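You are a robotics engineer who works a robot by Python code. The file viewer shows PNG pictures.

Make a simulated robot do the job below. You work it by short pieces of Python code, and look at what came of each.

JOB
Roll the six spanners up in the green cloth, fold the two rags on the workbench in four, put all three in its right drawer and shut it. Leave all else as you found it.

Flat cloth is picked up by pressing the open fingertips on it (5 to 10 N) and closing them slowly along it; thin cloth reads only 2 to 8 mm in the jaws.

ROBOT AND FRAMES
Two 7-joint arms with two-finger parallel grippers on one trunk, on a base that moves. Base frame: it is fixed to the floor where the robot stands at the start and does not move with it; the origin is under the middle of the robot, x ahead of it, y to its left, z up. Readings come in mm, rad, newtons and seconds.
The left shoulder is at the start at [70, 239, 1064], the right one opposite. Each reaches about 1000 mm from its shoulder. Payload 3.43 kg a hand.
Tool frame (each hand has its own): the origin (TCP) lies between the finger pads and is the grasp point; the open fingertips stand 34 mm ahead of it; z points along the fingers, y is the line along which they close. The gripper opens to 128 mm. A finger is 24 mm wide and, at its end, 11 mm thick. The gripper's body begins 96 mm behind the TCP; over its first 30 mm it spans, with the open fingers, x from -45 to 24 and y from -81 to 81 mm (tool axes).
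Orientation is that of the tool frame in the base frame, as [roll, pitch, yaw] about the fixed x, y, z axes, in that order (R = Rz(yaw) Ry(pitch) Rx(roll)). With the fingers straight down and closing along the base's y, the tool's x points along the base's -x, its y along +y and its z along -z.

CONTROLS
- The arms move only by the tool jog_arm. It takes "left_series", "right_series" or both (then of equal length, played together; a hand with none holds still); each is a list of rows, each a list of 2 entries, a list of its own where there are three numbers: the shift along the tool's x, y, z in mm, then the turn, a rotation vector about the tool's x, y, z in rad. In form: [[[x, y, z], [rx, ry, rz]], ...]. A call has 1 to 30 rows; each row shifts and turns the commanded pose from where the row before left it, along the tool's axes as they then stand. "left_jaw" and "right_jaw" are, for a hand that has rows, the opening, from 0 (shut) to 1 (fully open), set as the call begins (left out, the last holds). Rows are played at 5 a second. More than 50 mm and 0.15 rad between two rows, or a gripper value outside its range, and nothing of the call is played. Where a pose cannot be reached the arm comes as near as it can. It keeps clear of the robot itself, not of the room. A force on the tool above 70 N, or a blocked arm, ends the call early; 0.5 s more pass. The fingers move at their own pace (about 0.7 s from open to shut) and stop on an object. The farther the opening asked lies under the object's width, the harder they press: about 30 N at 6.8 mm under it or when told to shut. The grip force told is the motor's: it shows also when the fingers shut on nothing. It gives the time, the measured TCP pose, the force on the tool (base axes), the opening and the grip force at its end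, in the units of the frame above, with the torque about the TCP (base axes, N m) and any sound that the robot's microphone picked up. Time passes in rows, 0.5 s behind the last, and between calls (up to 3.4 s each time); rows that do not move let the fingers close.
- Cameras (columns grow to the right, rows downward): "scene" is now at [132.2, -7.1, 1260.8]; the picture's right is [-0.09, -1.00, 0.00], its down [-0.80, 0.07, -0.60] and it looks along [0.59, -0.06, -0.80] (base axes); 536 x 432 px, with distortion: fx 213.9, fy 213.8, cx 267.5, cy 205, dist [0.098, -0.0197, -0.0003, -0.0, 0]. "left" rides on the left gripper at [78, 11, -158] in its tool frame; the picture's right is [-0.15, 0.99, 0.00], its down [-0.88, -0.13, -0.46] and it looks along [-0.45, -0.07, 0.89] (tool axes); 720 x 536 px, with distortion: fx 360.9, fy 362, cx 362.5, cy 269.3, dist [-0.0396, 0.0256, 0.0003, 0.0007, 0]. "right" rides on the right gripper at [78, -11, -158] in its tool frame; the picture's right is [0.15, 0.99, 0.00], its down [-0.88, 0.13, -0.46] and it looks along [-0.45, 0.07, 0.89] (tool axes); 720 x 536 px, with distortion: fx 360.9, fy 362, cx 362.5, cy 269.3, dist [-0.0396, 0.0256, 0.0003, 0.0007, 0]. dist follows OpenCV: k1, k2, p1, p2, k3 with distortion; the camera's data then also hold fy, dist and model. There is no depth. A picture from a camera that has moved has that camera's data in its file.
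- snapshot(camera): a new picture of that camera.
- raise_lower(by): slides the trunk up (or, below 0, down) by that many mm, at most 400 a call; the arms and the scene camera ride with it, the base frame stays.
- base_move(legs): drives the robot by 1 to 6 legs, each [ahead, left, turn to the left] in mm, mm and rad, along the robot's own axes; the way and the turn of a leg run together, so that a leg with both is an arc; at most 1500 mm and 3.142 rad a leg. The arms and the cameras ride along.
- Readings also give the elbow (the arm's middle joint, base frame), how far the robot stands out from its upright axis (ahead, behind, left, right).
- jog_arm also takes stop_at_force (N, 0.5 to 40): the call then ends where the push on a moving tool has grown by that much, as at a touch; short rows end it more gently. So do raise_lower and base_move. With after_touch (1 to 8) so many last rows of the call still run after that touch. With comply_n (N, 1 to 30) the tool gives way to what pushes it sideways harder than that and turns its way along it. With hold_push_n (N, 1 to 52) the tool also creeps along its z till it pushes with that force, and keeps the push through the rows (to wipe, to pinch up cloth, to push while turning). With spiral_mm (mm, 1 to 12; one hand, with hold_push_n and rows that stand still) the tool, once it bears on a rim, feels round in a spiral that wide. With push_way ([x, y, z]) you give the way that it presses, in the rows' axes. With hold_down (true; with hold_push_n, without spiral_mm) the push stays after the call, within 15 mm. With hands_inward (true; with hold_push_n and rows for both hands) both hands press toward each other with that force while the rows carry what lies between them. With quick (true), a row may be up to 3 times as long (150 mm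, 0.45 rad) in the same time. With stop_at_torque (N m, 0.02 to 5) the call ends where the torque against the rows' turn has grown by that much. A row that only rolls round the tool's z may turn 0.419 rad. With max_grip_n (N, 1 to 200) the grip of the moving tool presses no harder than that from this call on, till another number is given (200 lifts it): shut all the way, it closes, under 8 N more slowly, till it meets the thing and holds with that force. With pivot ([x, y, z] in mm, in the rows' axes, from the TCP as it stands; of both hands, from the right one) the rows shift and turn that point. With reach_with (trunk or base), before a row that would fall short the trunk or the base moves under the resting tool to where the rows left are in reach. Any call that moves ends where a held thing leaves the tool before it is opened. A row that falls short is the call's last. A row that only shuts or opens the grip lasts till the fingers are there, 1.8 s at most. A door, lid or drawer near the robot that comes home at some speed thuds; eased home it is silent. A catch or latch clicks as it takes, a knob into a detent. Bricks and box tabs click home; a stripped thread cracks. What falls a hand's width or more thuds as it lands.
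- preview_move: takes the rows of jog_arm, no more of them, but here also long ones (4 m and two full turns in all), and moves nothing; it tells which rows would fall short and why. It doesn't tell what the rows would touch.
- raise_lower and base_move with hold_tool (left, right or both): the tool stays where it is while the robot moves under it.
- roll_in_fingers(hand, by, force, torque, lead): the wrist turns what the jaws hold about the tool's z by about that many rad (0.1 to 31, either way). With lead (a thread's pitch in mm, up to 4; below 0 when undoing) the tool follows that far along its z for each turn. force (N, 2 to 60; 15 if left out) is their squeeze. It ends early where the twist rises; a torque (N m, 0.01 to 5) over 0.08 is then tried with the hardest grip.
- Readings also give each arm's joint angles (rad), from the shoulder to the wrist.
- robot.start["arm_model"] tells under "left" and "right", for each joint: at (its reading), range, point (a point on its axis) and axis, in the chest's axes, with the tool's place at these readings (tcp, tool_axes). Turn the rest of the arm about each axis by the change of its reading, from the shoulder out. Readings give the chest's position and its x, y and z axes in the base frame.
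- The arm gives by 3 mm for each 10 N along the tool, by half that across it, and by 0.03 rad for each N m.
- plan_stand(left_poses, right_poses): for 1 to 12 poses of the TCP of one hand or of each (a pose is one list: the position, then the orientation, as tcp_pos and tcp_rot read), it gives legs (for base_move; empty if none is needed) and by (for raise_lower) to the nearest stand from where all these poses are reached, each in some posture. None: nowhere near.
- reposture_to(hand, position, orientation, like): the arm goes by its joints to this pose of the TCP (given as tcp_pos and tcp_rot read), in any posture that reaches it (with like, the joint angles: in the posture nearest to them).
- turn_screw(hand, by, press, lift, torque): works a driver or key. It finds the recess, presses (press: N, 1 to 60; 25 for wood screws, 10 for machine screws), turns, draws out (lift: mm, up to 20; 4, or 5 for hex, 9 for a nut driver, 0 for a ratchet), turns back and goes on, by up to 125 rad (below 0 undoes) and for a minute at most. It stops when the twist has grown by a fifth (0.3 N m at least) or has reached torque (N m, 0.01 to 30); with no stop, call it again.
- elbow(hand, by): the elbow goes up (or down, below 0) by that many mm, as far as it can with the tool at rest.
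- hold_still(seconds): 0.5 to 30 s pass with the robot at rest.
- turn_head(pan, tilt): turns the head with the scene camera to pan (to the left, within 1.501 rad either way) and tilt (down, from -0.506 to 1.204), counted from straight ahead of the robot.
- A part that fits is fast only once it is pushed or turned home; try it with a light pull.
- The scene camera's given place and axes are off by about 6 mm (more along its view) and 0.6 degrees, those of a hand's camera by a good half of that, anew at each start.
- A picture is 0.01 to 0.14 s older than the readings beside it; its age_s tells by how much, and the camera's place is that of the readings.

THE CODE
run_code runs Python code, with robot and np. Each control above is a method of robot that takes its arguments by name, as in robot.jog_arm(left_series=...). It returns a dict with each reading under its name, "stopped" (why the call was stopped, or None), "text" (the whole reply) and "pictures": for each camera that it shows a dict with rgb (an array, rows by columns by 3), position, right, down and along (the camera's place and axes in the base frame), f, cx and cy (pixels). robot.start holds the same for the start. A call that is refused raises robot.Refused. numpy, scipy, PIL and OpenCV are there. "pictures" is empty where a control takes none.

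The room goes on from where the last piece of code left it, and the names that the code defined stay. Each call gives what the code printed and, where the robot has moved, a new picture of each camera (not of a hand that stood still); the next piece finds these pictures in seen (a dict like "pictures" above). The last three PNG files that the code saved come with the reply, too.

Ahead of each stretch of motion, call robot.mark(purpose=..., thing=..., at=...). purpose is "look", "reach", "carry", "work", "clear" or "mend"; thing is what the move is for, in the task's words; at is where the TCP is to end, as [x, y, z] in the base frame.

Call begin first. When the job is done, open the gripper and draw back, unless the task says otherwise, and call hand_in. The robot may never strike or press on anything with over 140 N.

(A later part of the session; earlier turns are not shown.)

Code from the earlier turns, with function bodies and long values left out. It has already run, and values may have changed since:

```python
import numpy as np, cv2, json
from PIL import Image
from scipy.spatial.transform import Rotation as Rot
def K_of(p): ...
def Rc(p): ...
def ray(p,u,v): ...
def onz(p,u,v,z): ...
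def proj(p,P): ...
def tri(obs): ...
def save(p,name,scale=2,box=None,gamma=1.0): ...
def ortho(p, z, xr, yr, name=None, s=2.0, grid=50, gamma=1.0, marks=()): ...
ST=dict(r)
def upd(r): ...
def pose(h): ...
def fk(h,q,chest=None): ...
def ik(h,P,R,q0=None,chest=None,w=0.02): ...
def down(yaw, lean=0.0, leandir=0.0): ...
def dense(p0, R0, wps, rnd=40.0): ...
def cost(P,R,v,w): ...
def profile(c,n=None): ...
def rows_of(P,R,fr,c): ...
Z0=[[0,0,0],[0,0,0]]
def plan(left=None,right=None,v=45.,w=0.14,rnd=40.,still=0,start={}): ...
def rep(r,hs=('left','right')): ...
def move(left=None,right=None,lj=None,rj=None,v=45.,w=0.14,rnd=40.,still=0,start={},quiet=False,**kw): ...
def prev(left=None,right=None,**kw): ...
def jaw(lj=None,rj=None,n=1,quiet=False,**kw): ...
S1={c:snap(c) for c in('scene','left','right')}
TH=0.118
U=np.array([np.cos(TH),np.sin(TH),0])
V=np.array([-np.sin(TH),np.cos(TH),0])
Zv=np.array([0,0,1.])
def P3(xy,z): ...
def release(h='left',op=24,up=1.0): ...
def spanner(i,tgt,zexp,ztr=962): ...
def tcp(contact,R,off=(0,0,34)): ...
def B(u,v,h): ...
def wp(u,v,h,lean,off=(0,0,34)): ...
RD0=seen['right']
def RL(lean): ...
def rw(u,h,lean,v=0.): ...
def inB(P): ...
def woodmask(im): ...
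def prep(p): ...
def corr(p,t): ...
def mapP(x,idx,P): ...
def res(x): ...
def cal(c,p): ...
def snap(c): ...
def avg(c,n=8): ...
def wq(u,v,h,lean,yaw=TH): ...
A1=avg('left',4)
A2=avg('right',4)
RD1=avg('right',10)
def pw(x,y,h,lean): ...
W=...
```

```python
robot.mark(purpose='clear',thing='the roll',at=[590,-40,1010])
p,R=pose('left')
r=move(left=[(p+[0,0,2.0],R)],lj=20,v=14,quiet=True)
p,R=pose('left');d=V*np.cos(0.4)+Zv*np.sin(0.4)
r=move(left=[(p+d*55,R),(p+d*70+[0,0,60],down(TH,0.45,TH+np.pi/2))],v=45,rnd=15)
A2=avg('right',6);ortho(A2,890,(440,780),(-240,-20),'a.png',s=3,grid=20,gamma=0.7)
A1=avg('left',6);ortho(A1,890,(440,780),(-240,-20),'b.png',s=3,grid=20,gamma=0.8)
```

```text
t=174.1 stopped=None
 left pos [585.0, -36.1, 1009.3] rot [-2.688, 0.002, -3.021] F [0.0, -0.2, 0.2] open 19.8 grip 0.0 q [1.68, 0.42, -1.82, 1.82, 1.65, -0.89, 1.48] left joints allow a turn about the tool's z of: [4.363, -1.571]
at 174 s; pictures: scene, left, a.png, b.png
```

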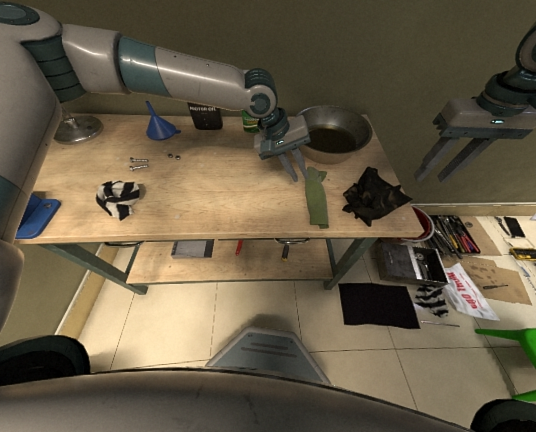

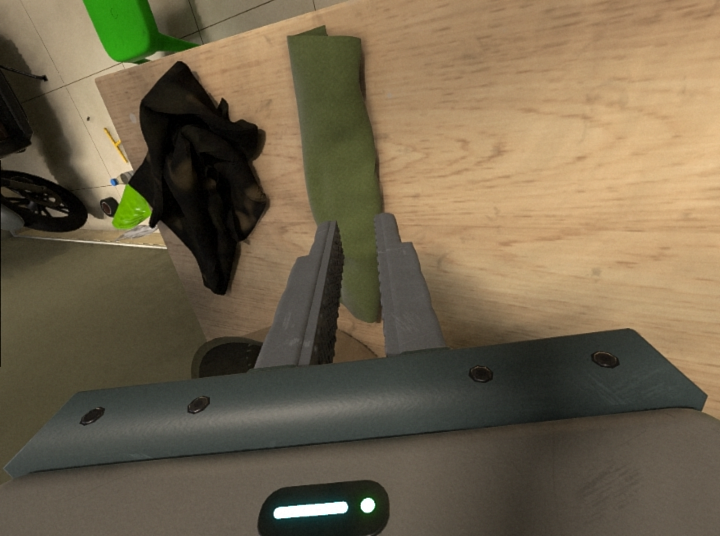

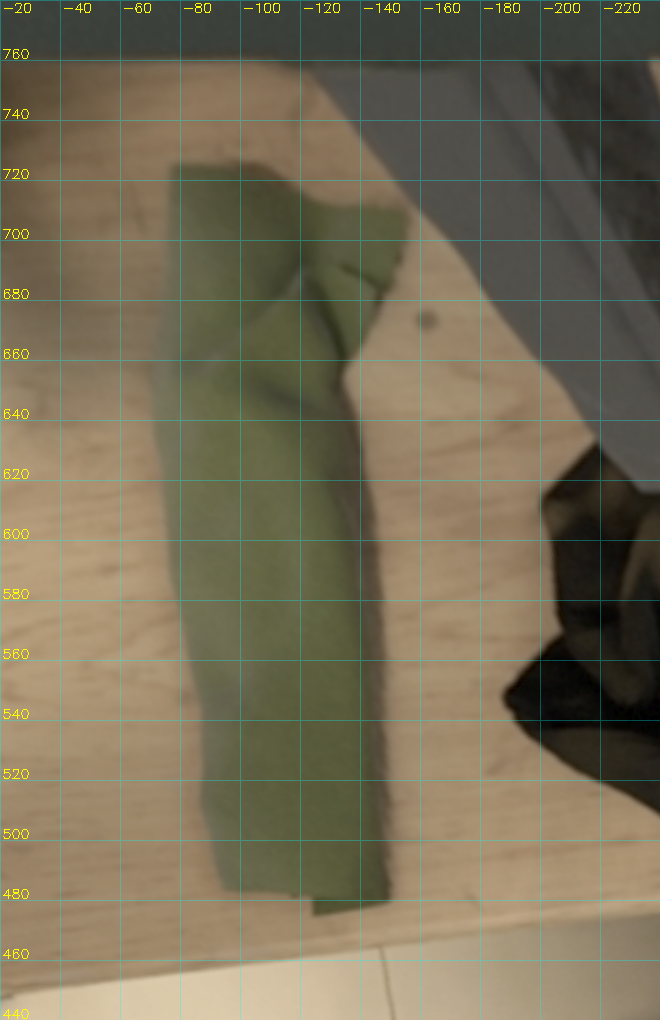

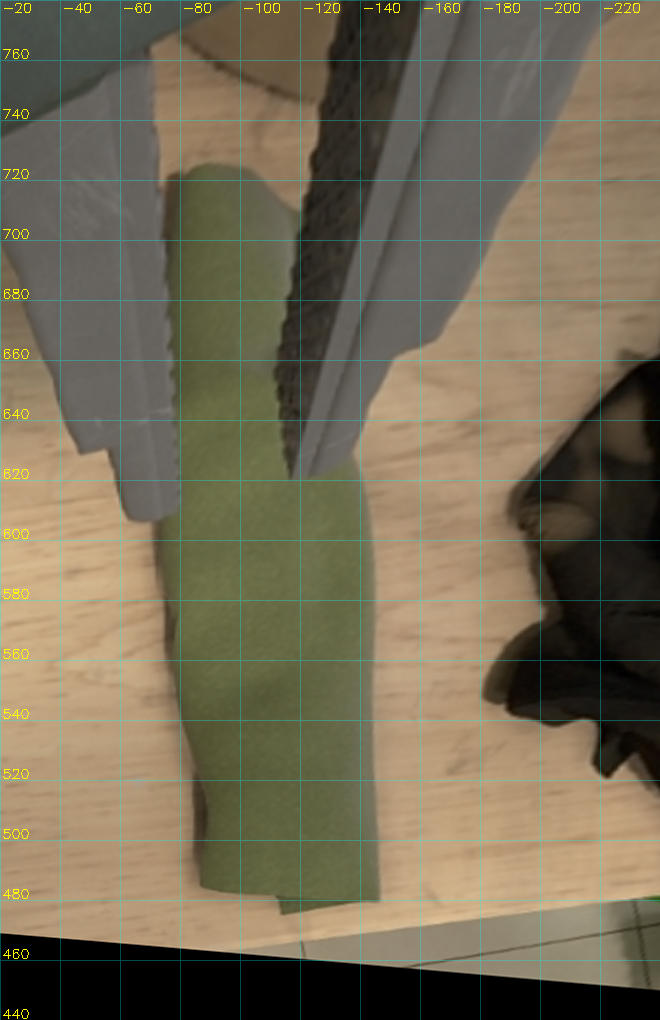

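```python
def enh(p,box,name,scale=4,lo=5,hi=70):
    im=p['rgb'][box[1]:box[3],box[0]:box[2]].astype(np.float32)
    im=np.clip((im-lo)/(hi-lo),0,1)**0.8*255
    Image.fromarray(im.astype(np.uint8)).resize((int(im.shape[1]*scale),int(im.shape[0]*scale)),Image.BICUBIC).save(name)
DL=avg('left',20);DR=avg('right',20)
enh(DL,(110,45,290,310),'a.png',5,5,70)
enh(DR,(270,120,530,360),'b.png',5,5,60)
enh(cal('right',RD0),(60,110,320,350),'c.png',5,5,60)
```

```text
at 174 s; pictures: a.png, b.png, c.png
```

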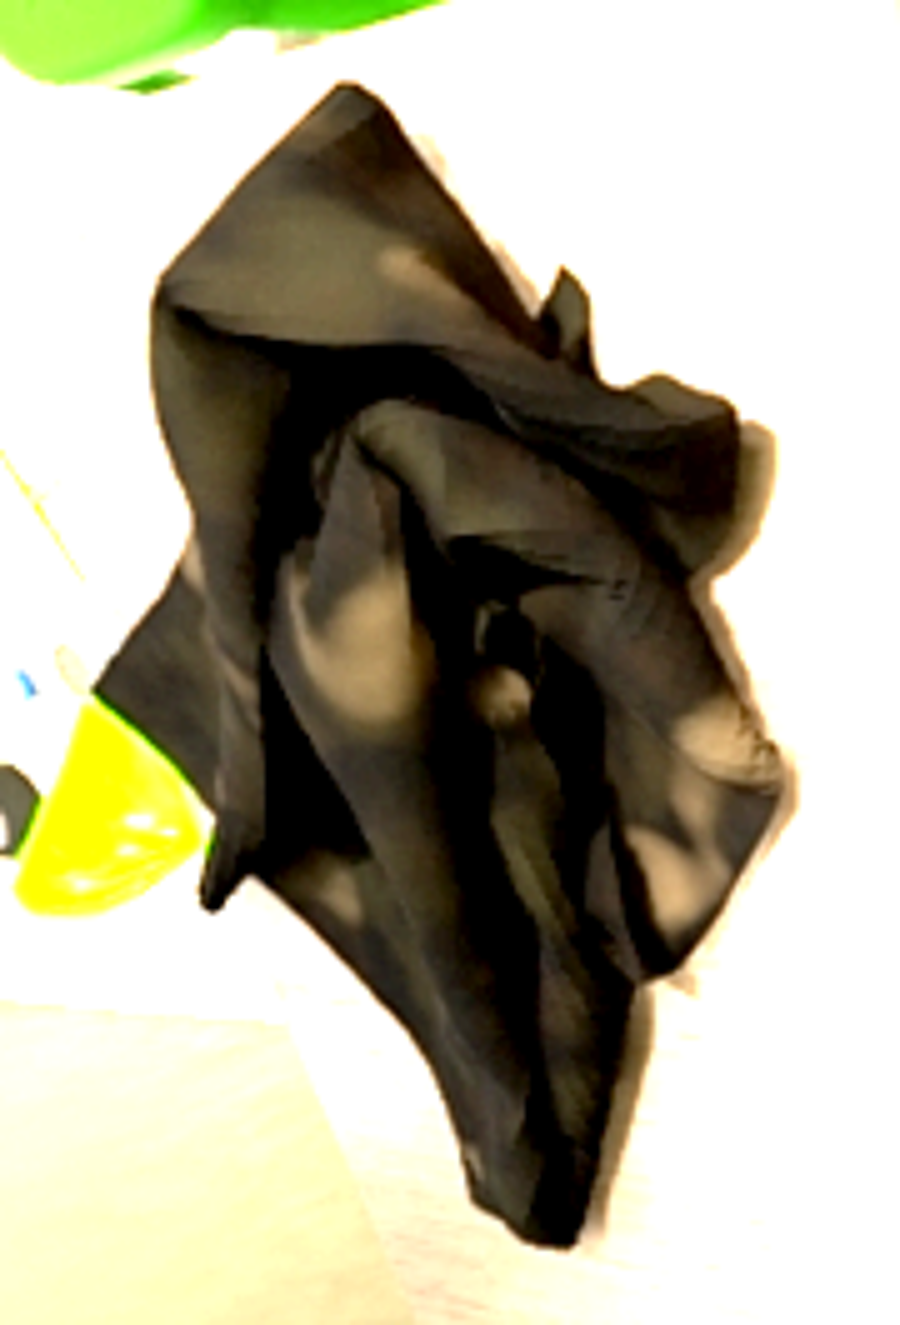

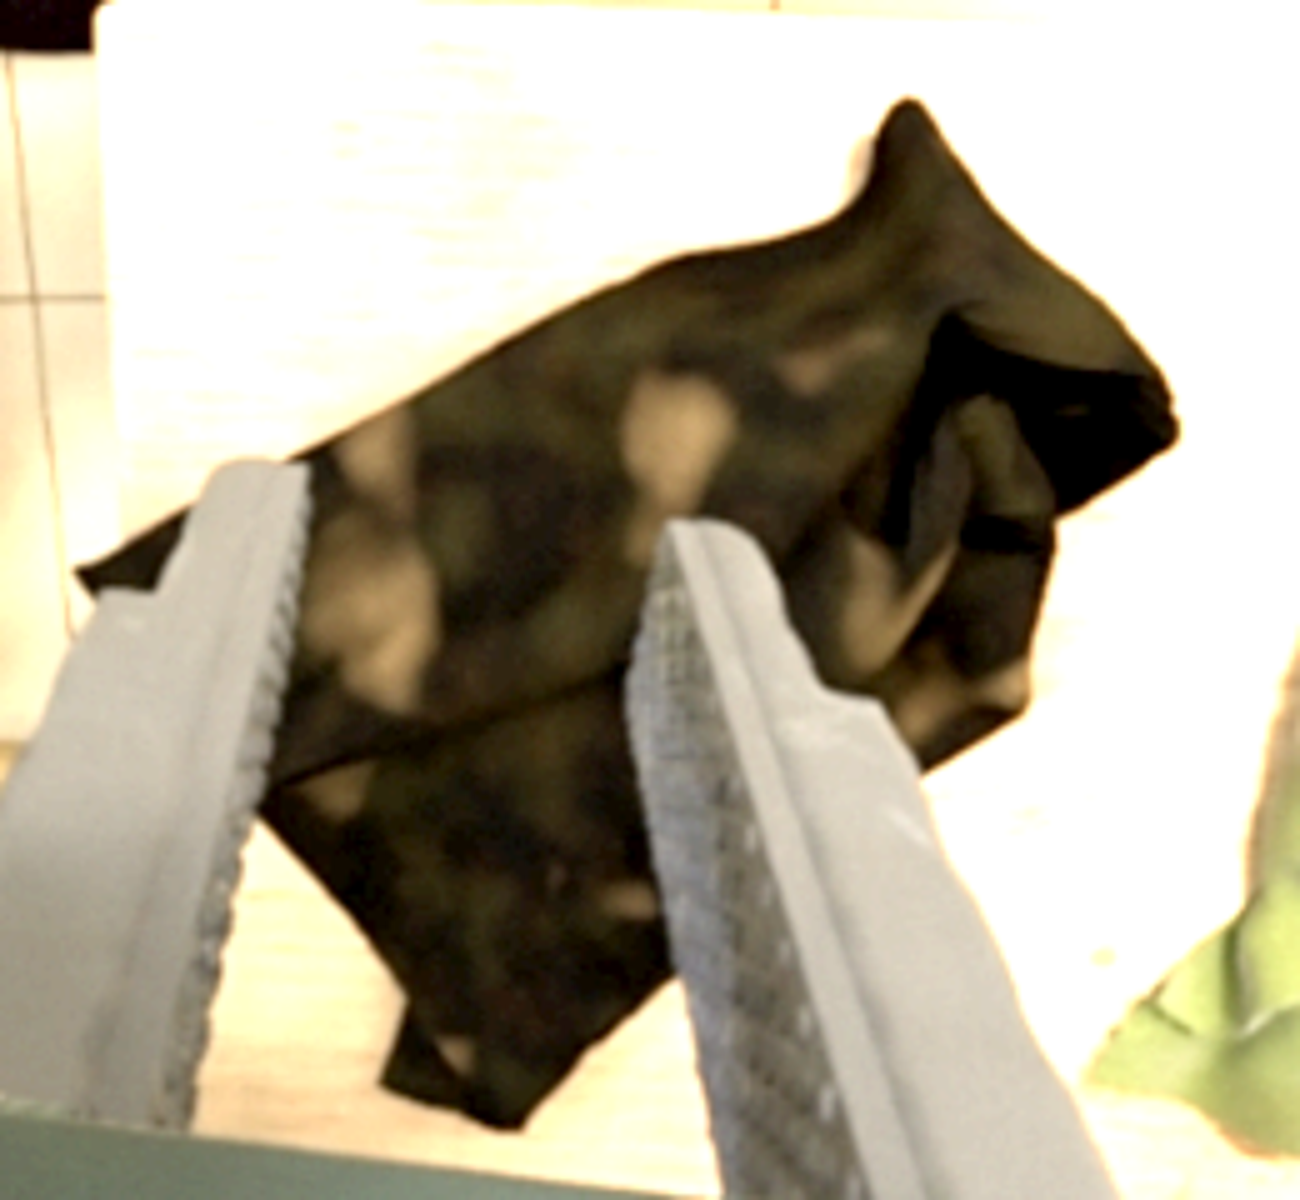

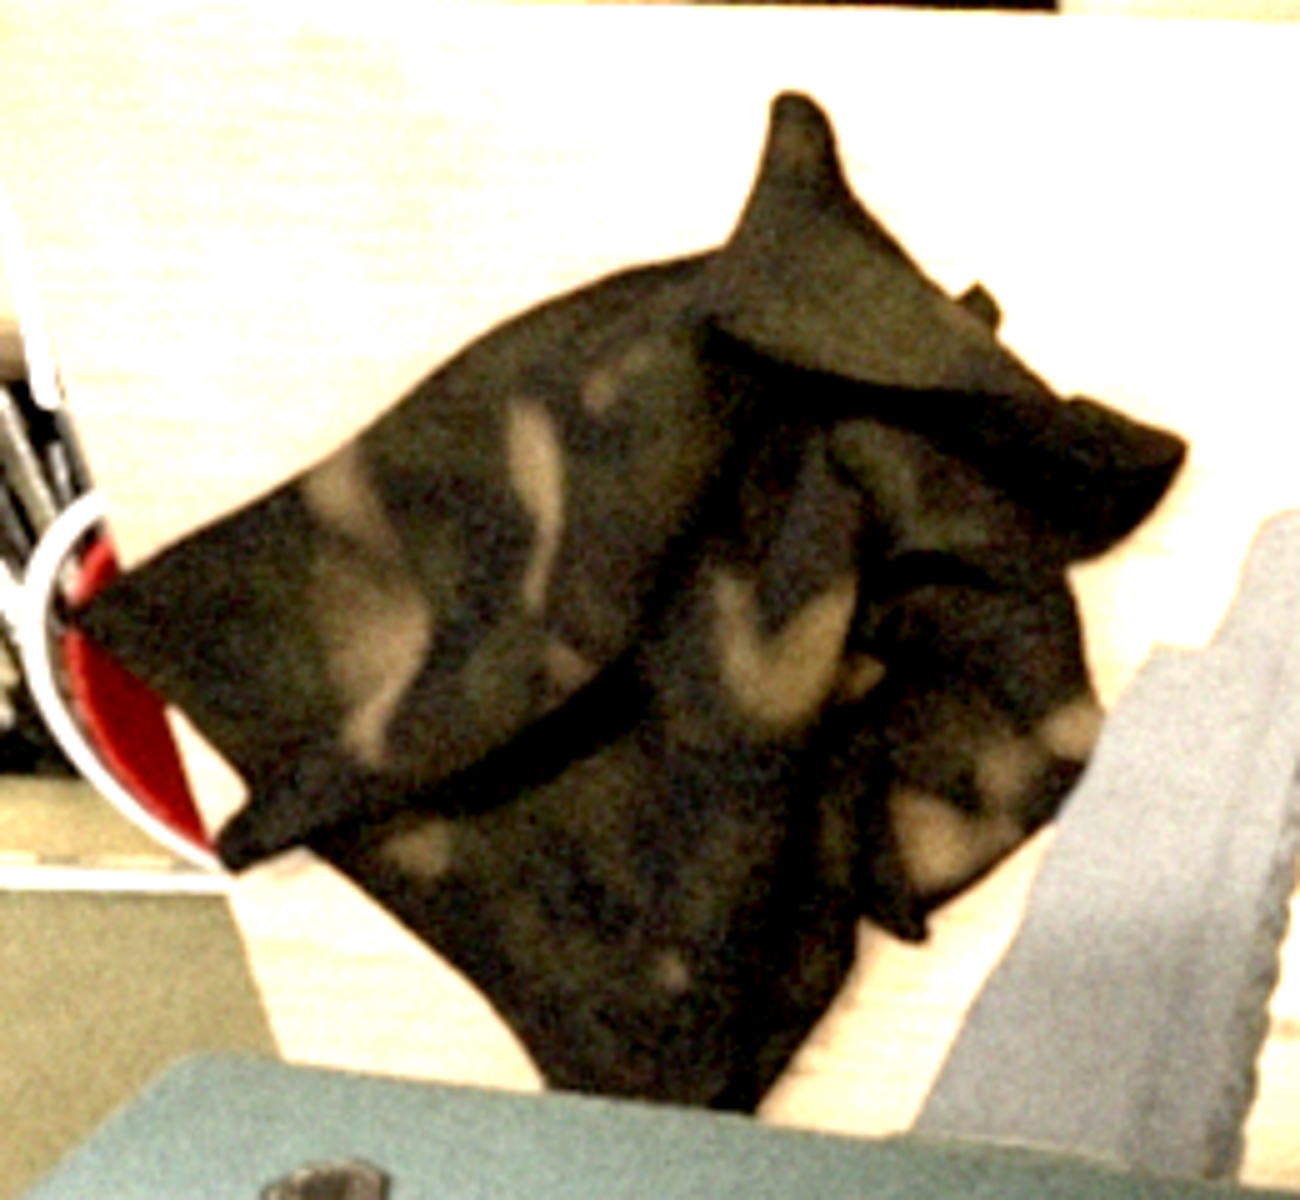

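```python
D0=cal('right',RD0)
print('A',tri([(DR,285,234),(DL,128.4,183),(D0,73.6,233)]))
print('B',tri([(DR,346,336.6),(DL,205,285)]))
print('fold tip',tri([(DL,152,226),(D0,105,283)]))
print('C',tri([(DL,223,98.6),(D0,256,167)]))
print('near tip',tri([(DR,451.6,139.6),(DL,179,61.5),(D0,218,128.5)]))
print('far tip',tri([(DR,374,345.5),(DL,224,294)]))
ortho(D0,883,(470,780),(-480,-160),'a.png',s=3,grid=20,gamma=0.5)
robot.mark(purpose='reach',thing='the dark rag',at=[600,-400,960])
r=upd(robot.base_move(legs=[[-8,92,0.114]]));rep(r);print(r['robot x, y, heading'])
```

```text
A (array([ 616.21, -410.94,  885.19]), [0.3552695605738634, 0.7302464923647795, 0.8489149252254515])
B (array([ 742.8 , -326.65,  884.33]), [0.43643339943440856, 0.43643339943452647])
fold tip (array([ 665.59, -382.21,  892.86]), [0.6406639368576382, 0.6406639368575979])
C (array([ 522.71, -229.71,  881.88]), [0.37816794019339073, 0.3781679401932966])
near tip (array([ 492.35, -260.98,  892.59]), [0.2679917271665358, 0.5423591516870059, 0.5408933752703871])
far tip (array([ 746.11, -290.38,  888.65]), [0.7645312587405374, 0.7645312587405579])
t=176.0 stopped=None
 left pos [572.4, 119.6, 1008.9] rot [-2.695, 0.002, -2.911] F [0.1, -0.3, 0.2] open 19.8 grip 0.2 q [1.68, 0.41, -1.82, 1.81, 1.65, -0.9, 1.48]
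 right pos [562.1, -187.3, 1088.5] rot [3.138, 0.0, -3.025] F [0.3, 0.1, 0.1] open 39.6 grip 0.1 q [1.67, 1.04, -1.52, 1.98, -1.47, 1.67, -2.2]
[-10.6, 94.4, 0.112]
at 176 s; pictures: scene, right, left, a.png
```

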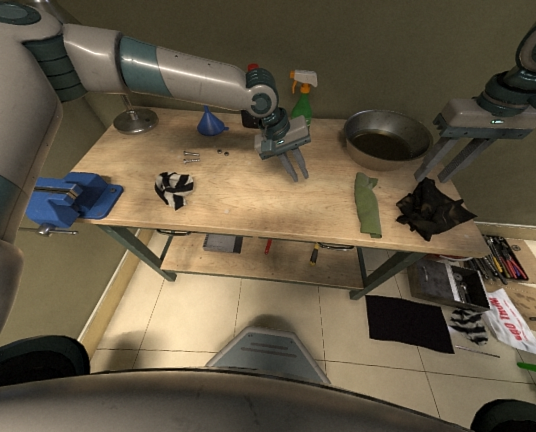

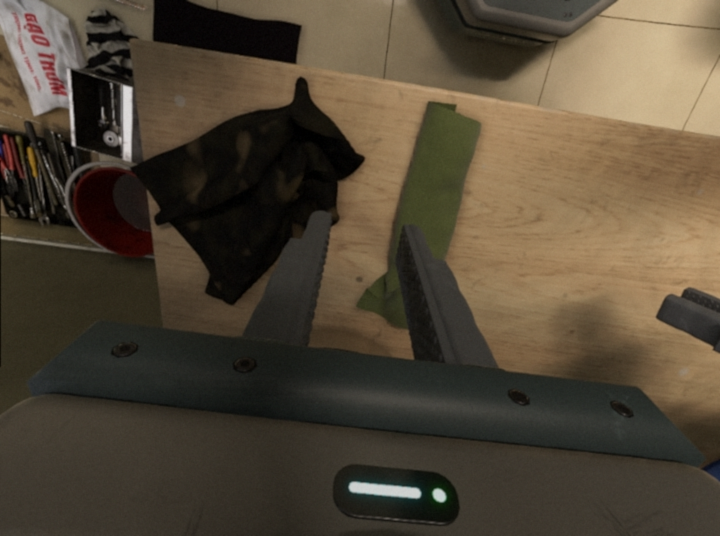

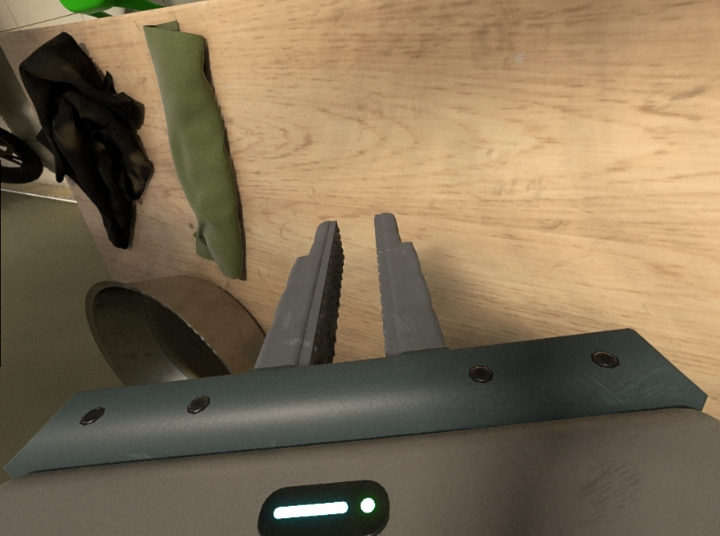

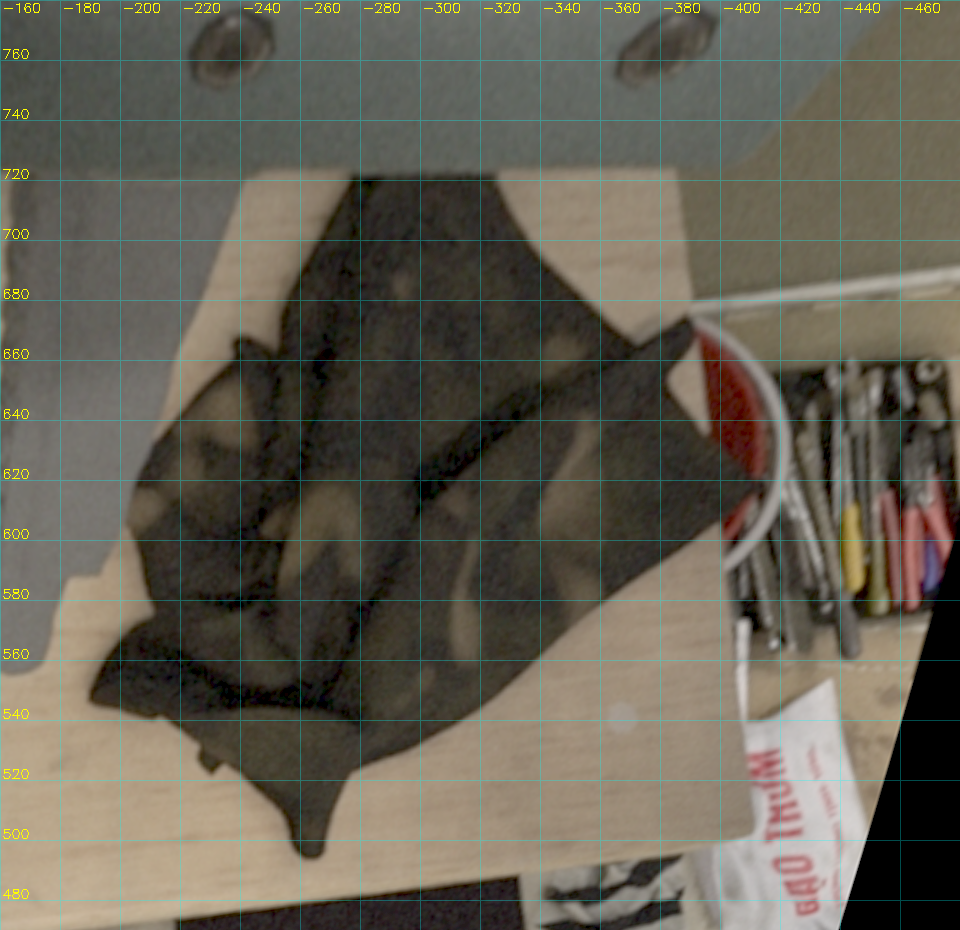

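```python
RD2=avg('right',12)
print('A',tri([(DR,285,234),(D0,73.6,233),(RD2,132.5,166)]))
enh(RD2,(120,65,380,315),'b.png',5,5,60)
RA=down(-0.13-np.pi/2)
robot.mark(purpose='reach',thing='a corner of the dark rag',at=[619,-387,915])
r=move(right=[([619,-387,975],RA)],rj=28)
RD3=avg('right',12)
ortho(RD3,883,(540,700),(-440,-280),'a.png',s=5,grid=20,gamma=0.5,marks=[(619,-387)])
enh(RD3,(150,0,620,330),'c.png',3,5,60)
```

```text
A (array([ 616.11, -410.98,  884.17]), [0.7176494403971175, 1.11960274343592, 1.697451827054189])
t=179.9 stopped=None
 right pos [619.3, -385.6, 975.5] rot [-3.138, 0.0, 1.438] F [0.4, 0.1, 0.0] open 27.7 grip 0.1 q [1.47, 1.22, -1.56, 1.58, -1.61, 1.48, -0.96] right joints allow a turn about the tool's z of: [3.84, -1.92]
at 180 s; pictures: scene, right, b.png, a.png, c.png
```

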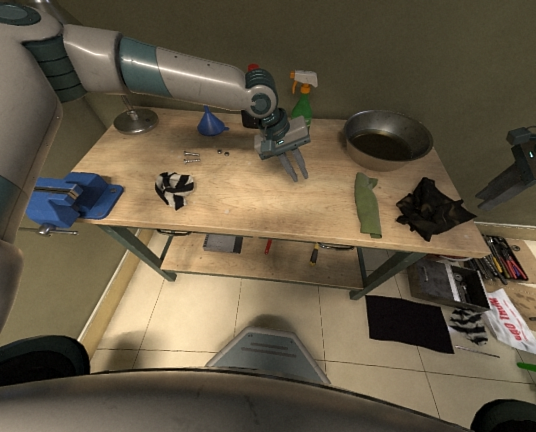

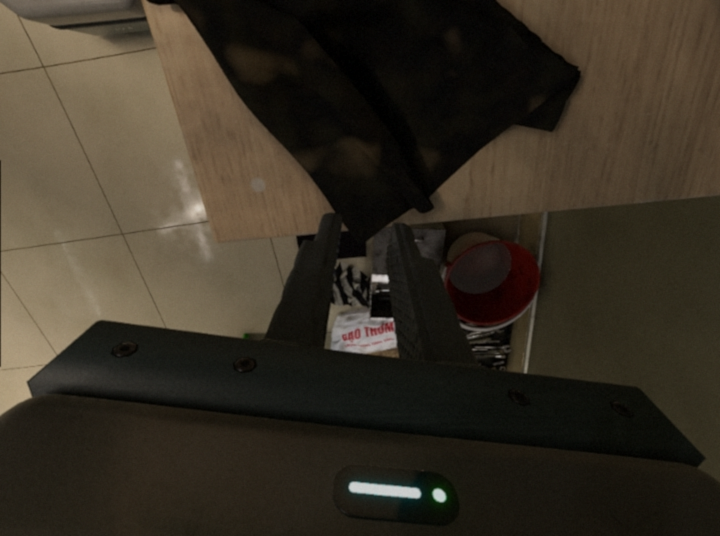

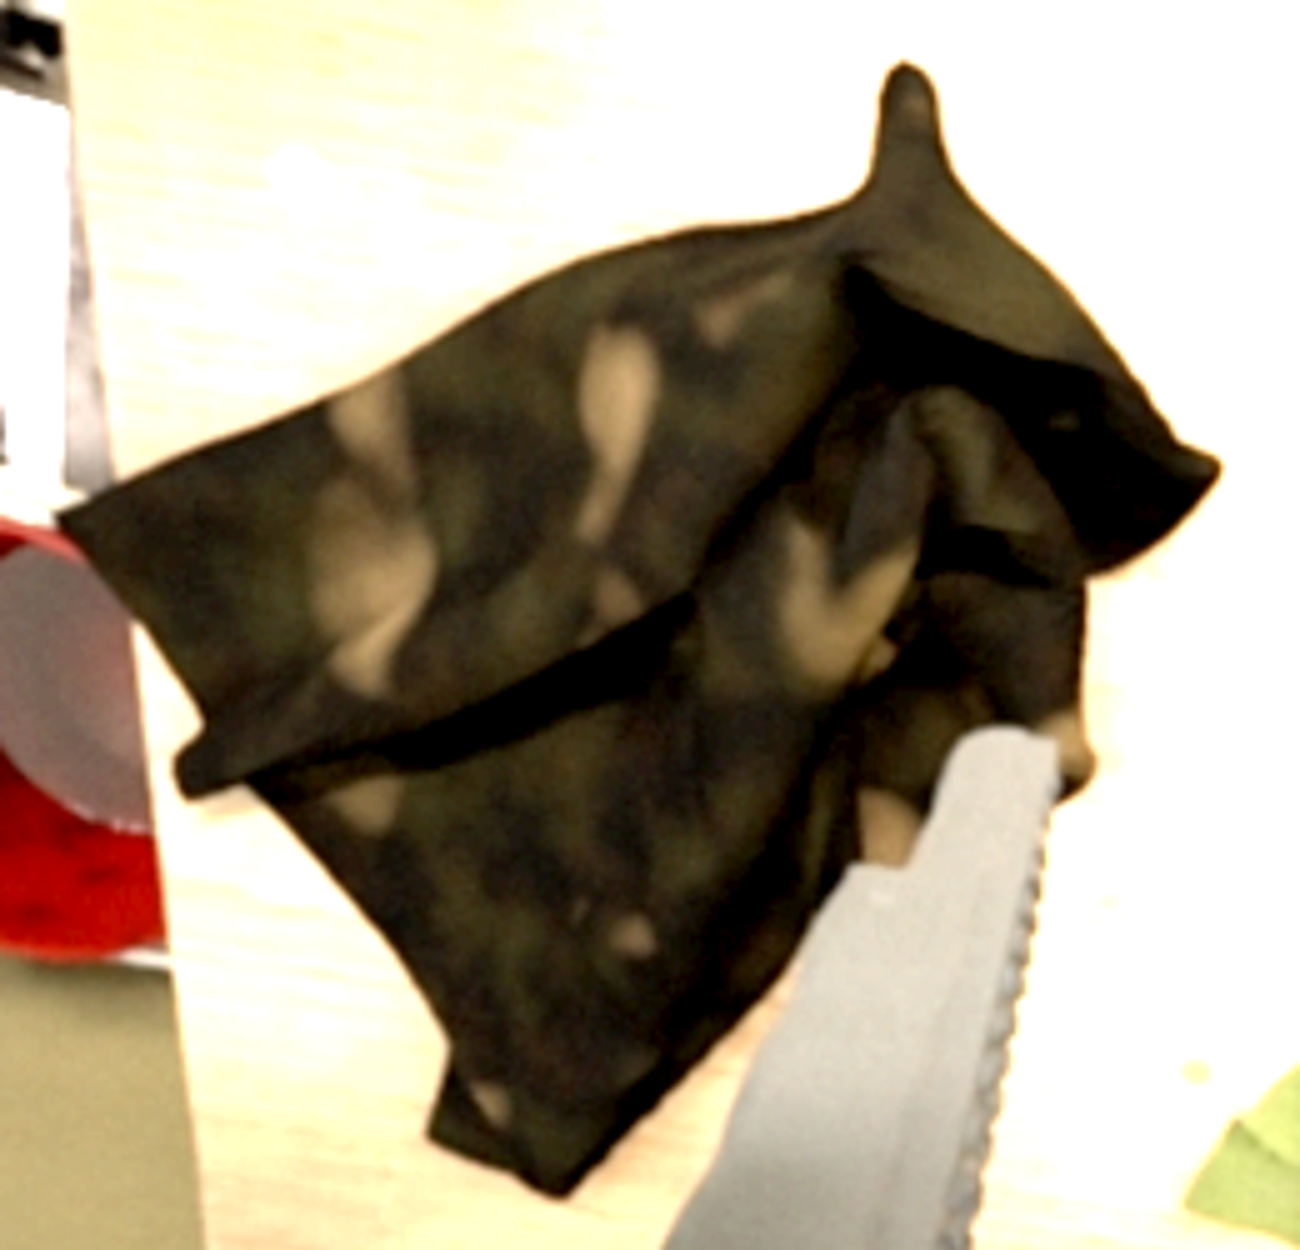

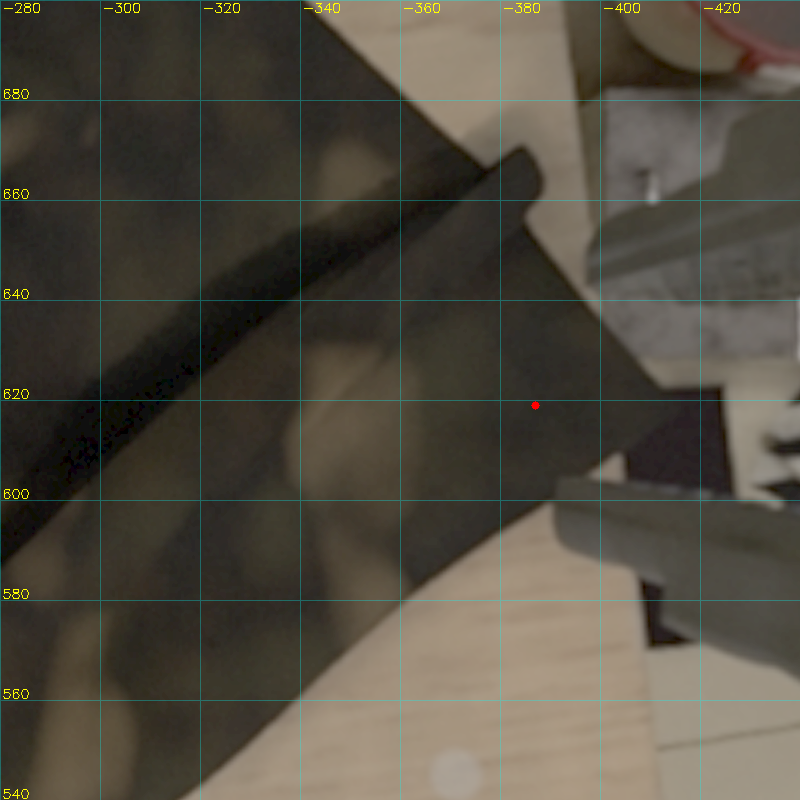

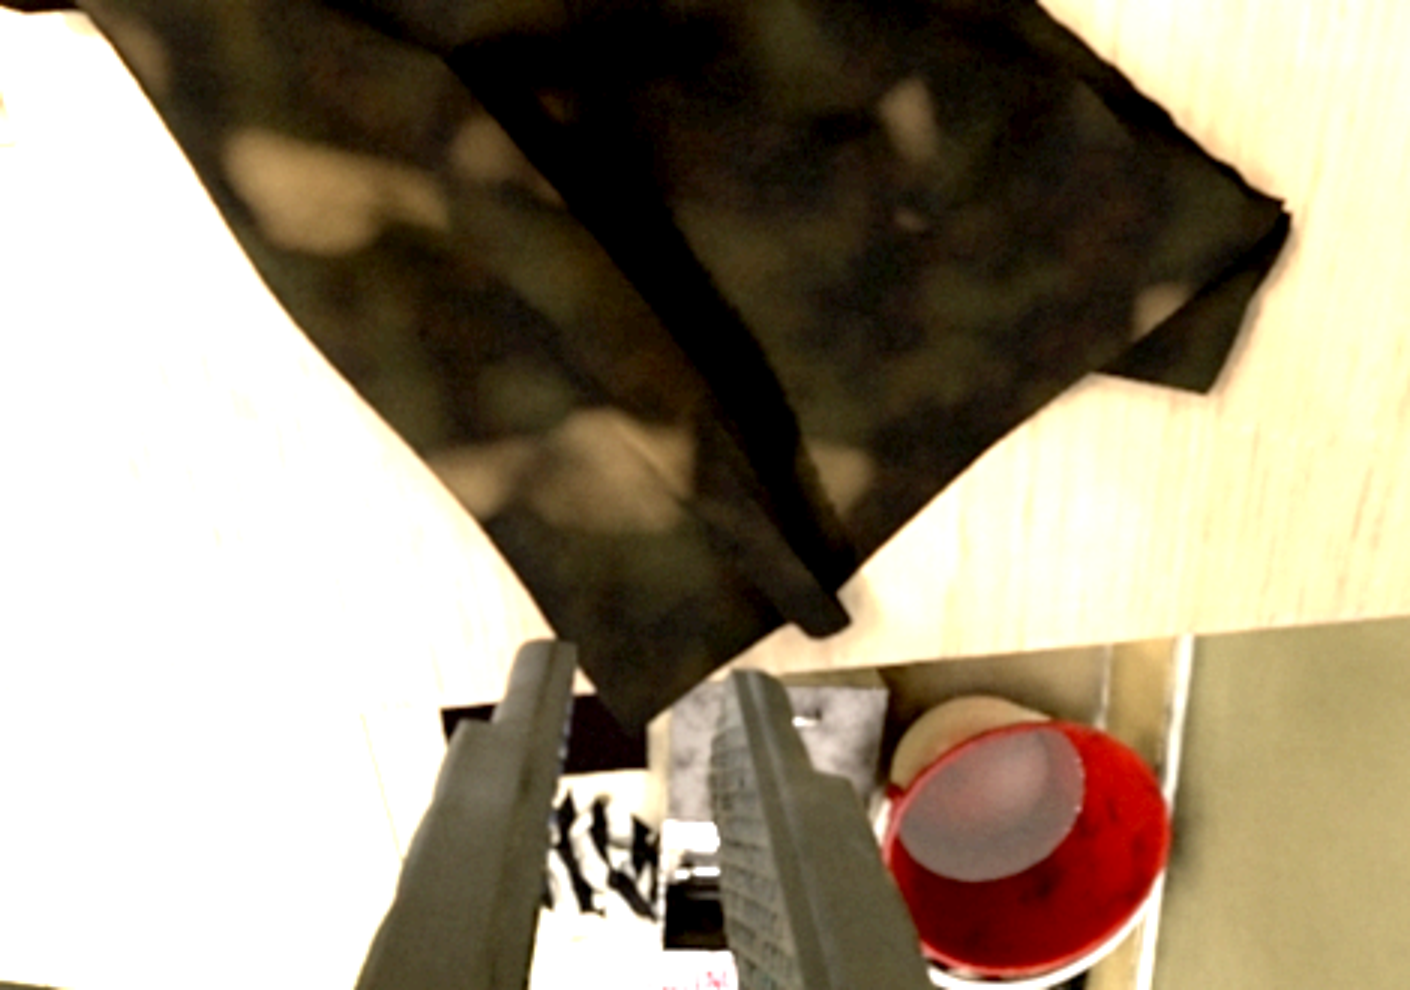

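```python
def pinch(h,n=7,shift=None):
    a=h+'_series'
    r=upd(robot.jog_arm(**{a:[Z0]*4},hold_push_n=n))
    z=r[h+'_tcp_pos'][2]
    r=upd(robot.jog_arm(**{a:[Z0]*3,h+'_jaw':0},hold_push_n=n,max_grip_n=7));rep(r,[h]);return r
r=move(right=[([622,-388,918],RA)],v=22)
robot.mark(purpose='work',thing='pinch the corner of the dark rag',at=[622,-388,915])
r=pinch('right')
enh(avg('right',8),(240,100,500,330),'c.png',4,5,60)
```

```text
t=181.4 stopped=None
 right pos [621.9, -388.1, 918.9] rot [3.136, 0.003, 1.449] F [-0.3, -0.1, 0.0] open 27.7 grip 0.2 q [1.41, 1.2, -1.63, 1.55, -1.63, 1.35, -0.98] right joints allow a turn about the tool's z of: [4.014, -1.92]
t=184.8 stopped=None
 right pos [621.8, -387.2, 915.7] rot [3.138, 0.0, 1.447] F [-0.3, -0.4, 6.7] open 2.0 grip 9.5 q [1.4, 1.2, -1.63, 1.54, -1.63, 1.35, -0.99] left_mean force: [-0.1, 0.0, -0.51] right_mean force: [-0.34, -0.16, 7.16] right joints allow a turn about the tool's z of: [4.014, -1.92]
at 185 s; pictures: scene, right, c.png
```

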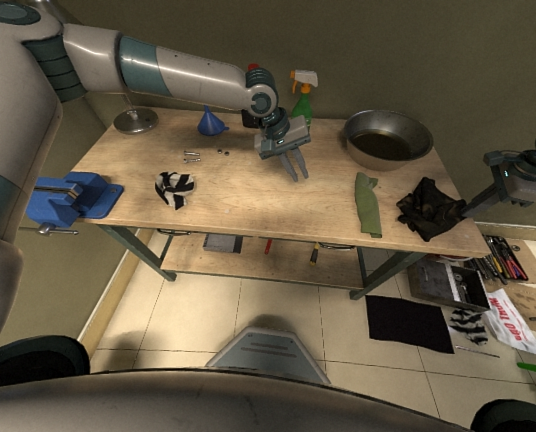

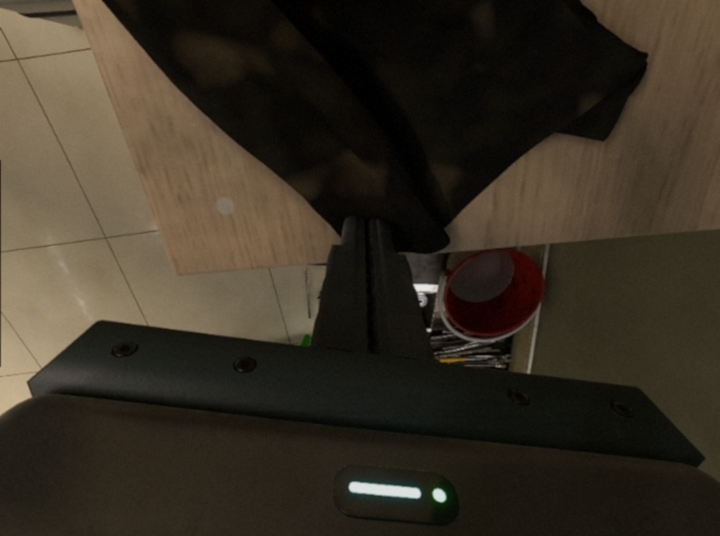

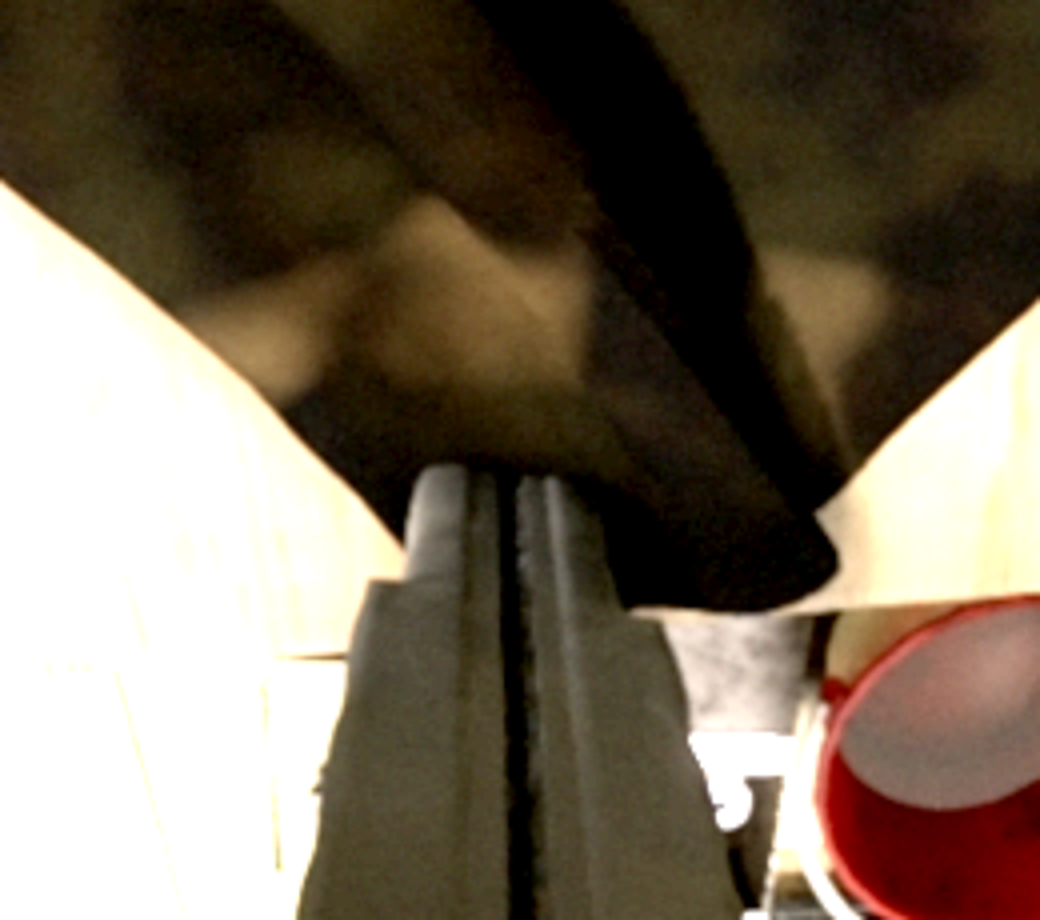

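```python
def Rzx(z,x):
    z=np.array(z,float);z/=np.linalg.norm(z);x=np.array(x,float);x-=z*(x@z);x/=np.linalg.norm(x)
    return Rot.from_matrix(np.array([x,np.cross(z,x),z]).T)
RH=down(TH-2.6,0.6,TH-2.1)
RL0=Rzx(-V+0.45*U-0.15*Zv,Zv)
PH=tcp([620,100,1305],RH);PL0=np.array([535,310,1060.])
print(ik('right',PH,RH),ik('left',PL0,RL0))
R1=down(-1.9,0.35,TH-2.5)
Wr=[([622,-380,990],RA),([620,-335,1150],down(-1.75,0.15,TH-2.5)),(tcp([615,-270,1290],R1),R1),(PH,RH)]
Wl=[(PL0,RL0)]
prev(left=Wl,right=Wr)
```

```text
(array([ 1.97,  0.64, -1.42,  1.72, -1.25,  1.3 ,  0.61]), np.float64(0.02141905492418349), np.float64(0.00020561048890410105)) (array([ 0.86,  1.12, -1.17,  2.06,  2.54, -0.25,  1.76]), np.float64(0.0265114733019284), np.float64(0.0003380364127268451))
every row is in reach
at 185 s; pictures: scene
```

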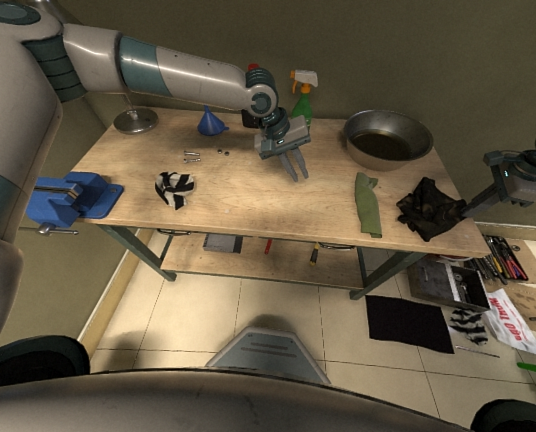

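```python
q,_,_=ik('left',PL0,RL0);print(np.array(fk('left',q)[2])[[3,5]], ST['left_elbow'])
Sc=avg('scene',8);save(Sc,'a.png',6,box=(10,150,150,250))
save(cal('scene',S1['scene']),'b.png',6,box=(0,150,140,260))
```

```text
[[ 156.64  725.25 1132.69]
 [ 414.65  510.44 1092.13]] [414.0, 525.0, 1297.0]
at 185 s; pictures: a.png, b.png
```

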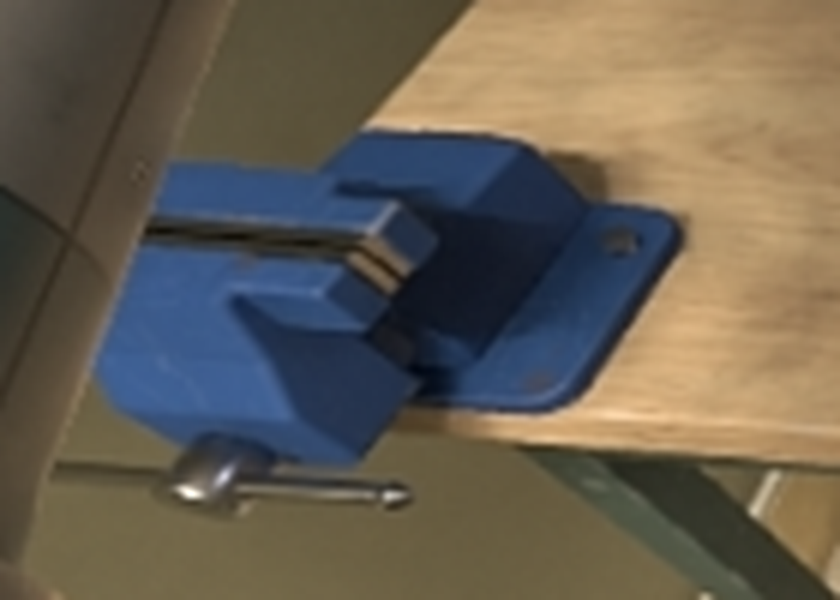

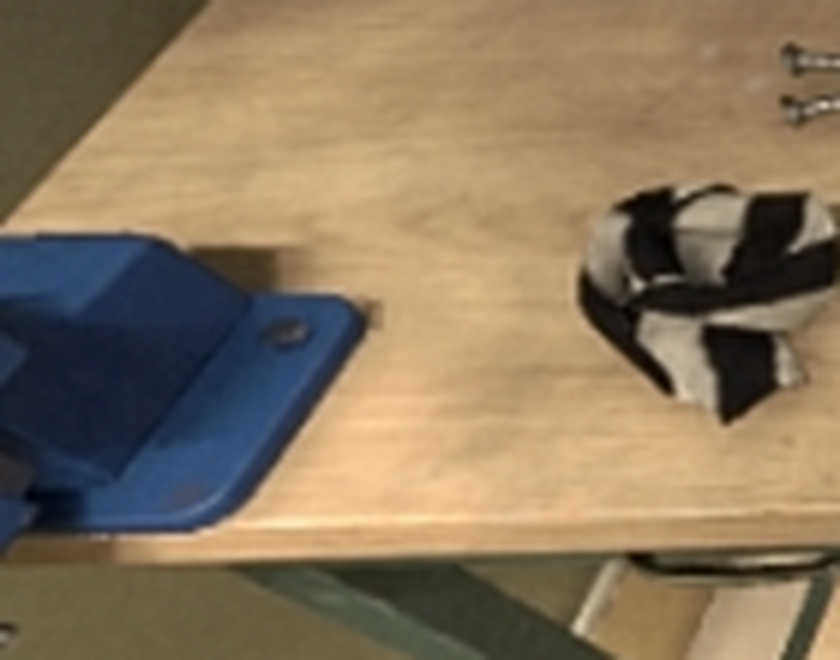

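```python
print(onz(Sc,74,184,1020),onz(Sc,74,184,980))
robot.mark(purpose='carry',thing='the dark rag, hanging by a corner',at=PH.tolist())
PL0=np.array([535,310,1075.])
r=move(left=[(PL0,RL0)],right=Wr,v=36,w=0.13,rnd=60,rj=0,max_grip_n=200,still=3)
print(r['left_elbow'])
```

```text
[ 378.44  656.49 1020.  ] [402.18 707.72 980.  ]
t=191.2 stopped=None
 left pos [534.7, 309.8, 1075.3] rot [3.108, -1.436, -0.997] F [1.4, 0.9, -1.0] open 19.8 grip 0.0 q [0.89, 1.13, -1.18, 2.1, 2.48, -0.24, 1.86]
 right pos [612.7, 81.6, 1329.7] rot [-2.826, -0.517, 0.574] F [-0.4, 2.6, -0.7] open 2.0 grip 9.1 q [1.92, 0.65, -1.34, 1.74, -1.29, 1.35, 0.64] left_mean force: [1.66, 1.05, -0.35] right_mean force: [-0.12, 2.15, -0.85] left joints allow a turn about the tool's z of: [5.411, -1.396] right joints allow a turn about the tool's z of: [2.443, -3.665]
[156.0, 730.0, 1141.0]
at 191 s; pictures: scene, right, left
```

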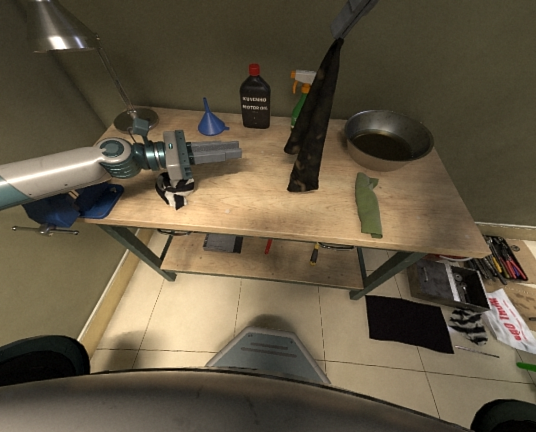

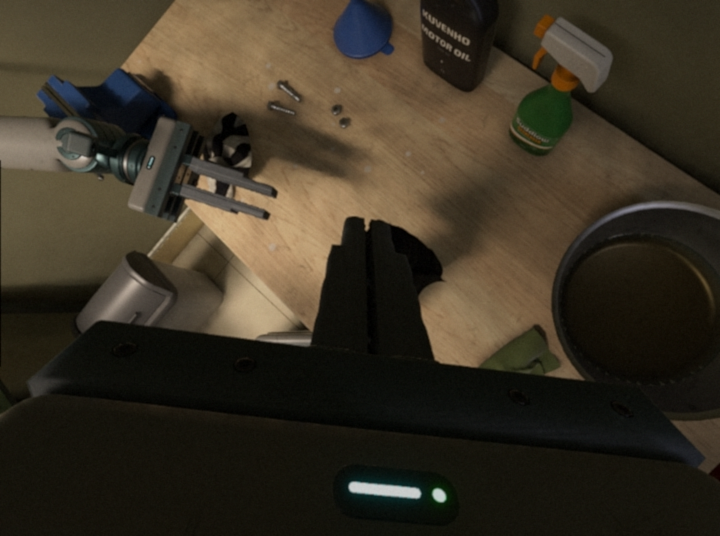

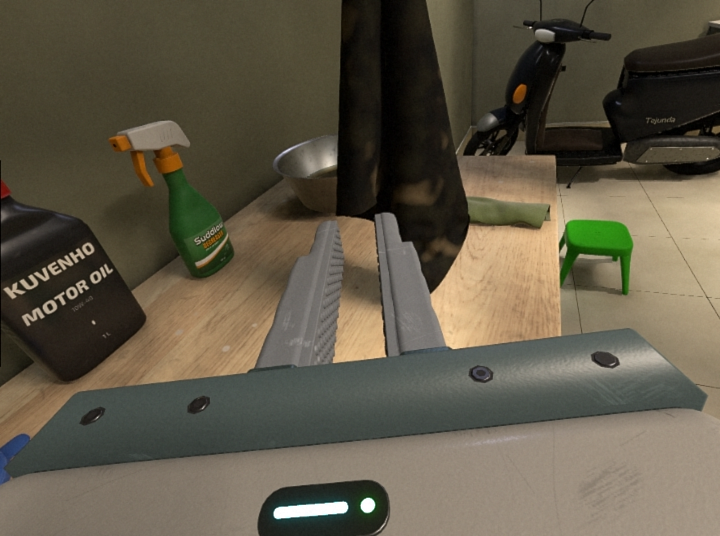

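```python
HL=avg('left',16);HS=avg('scene',16);HR=avg('right',16)
enh(HL,(300,0,500,310),'a.png',4,5,90)
enh(HS,(265,20,365,205),'b.png',7,5,90)
enh(HR,(300,180,480,330),'c.png',5,3,50)
```

```text
at 194 s; pictures: a.png, b.png, c.png
```

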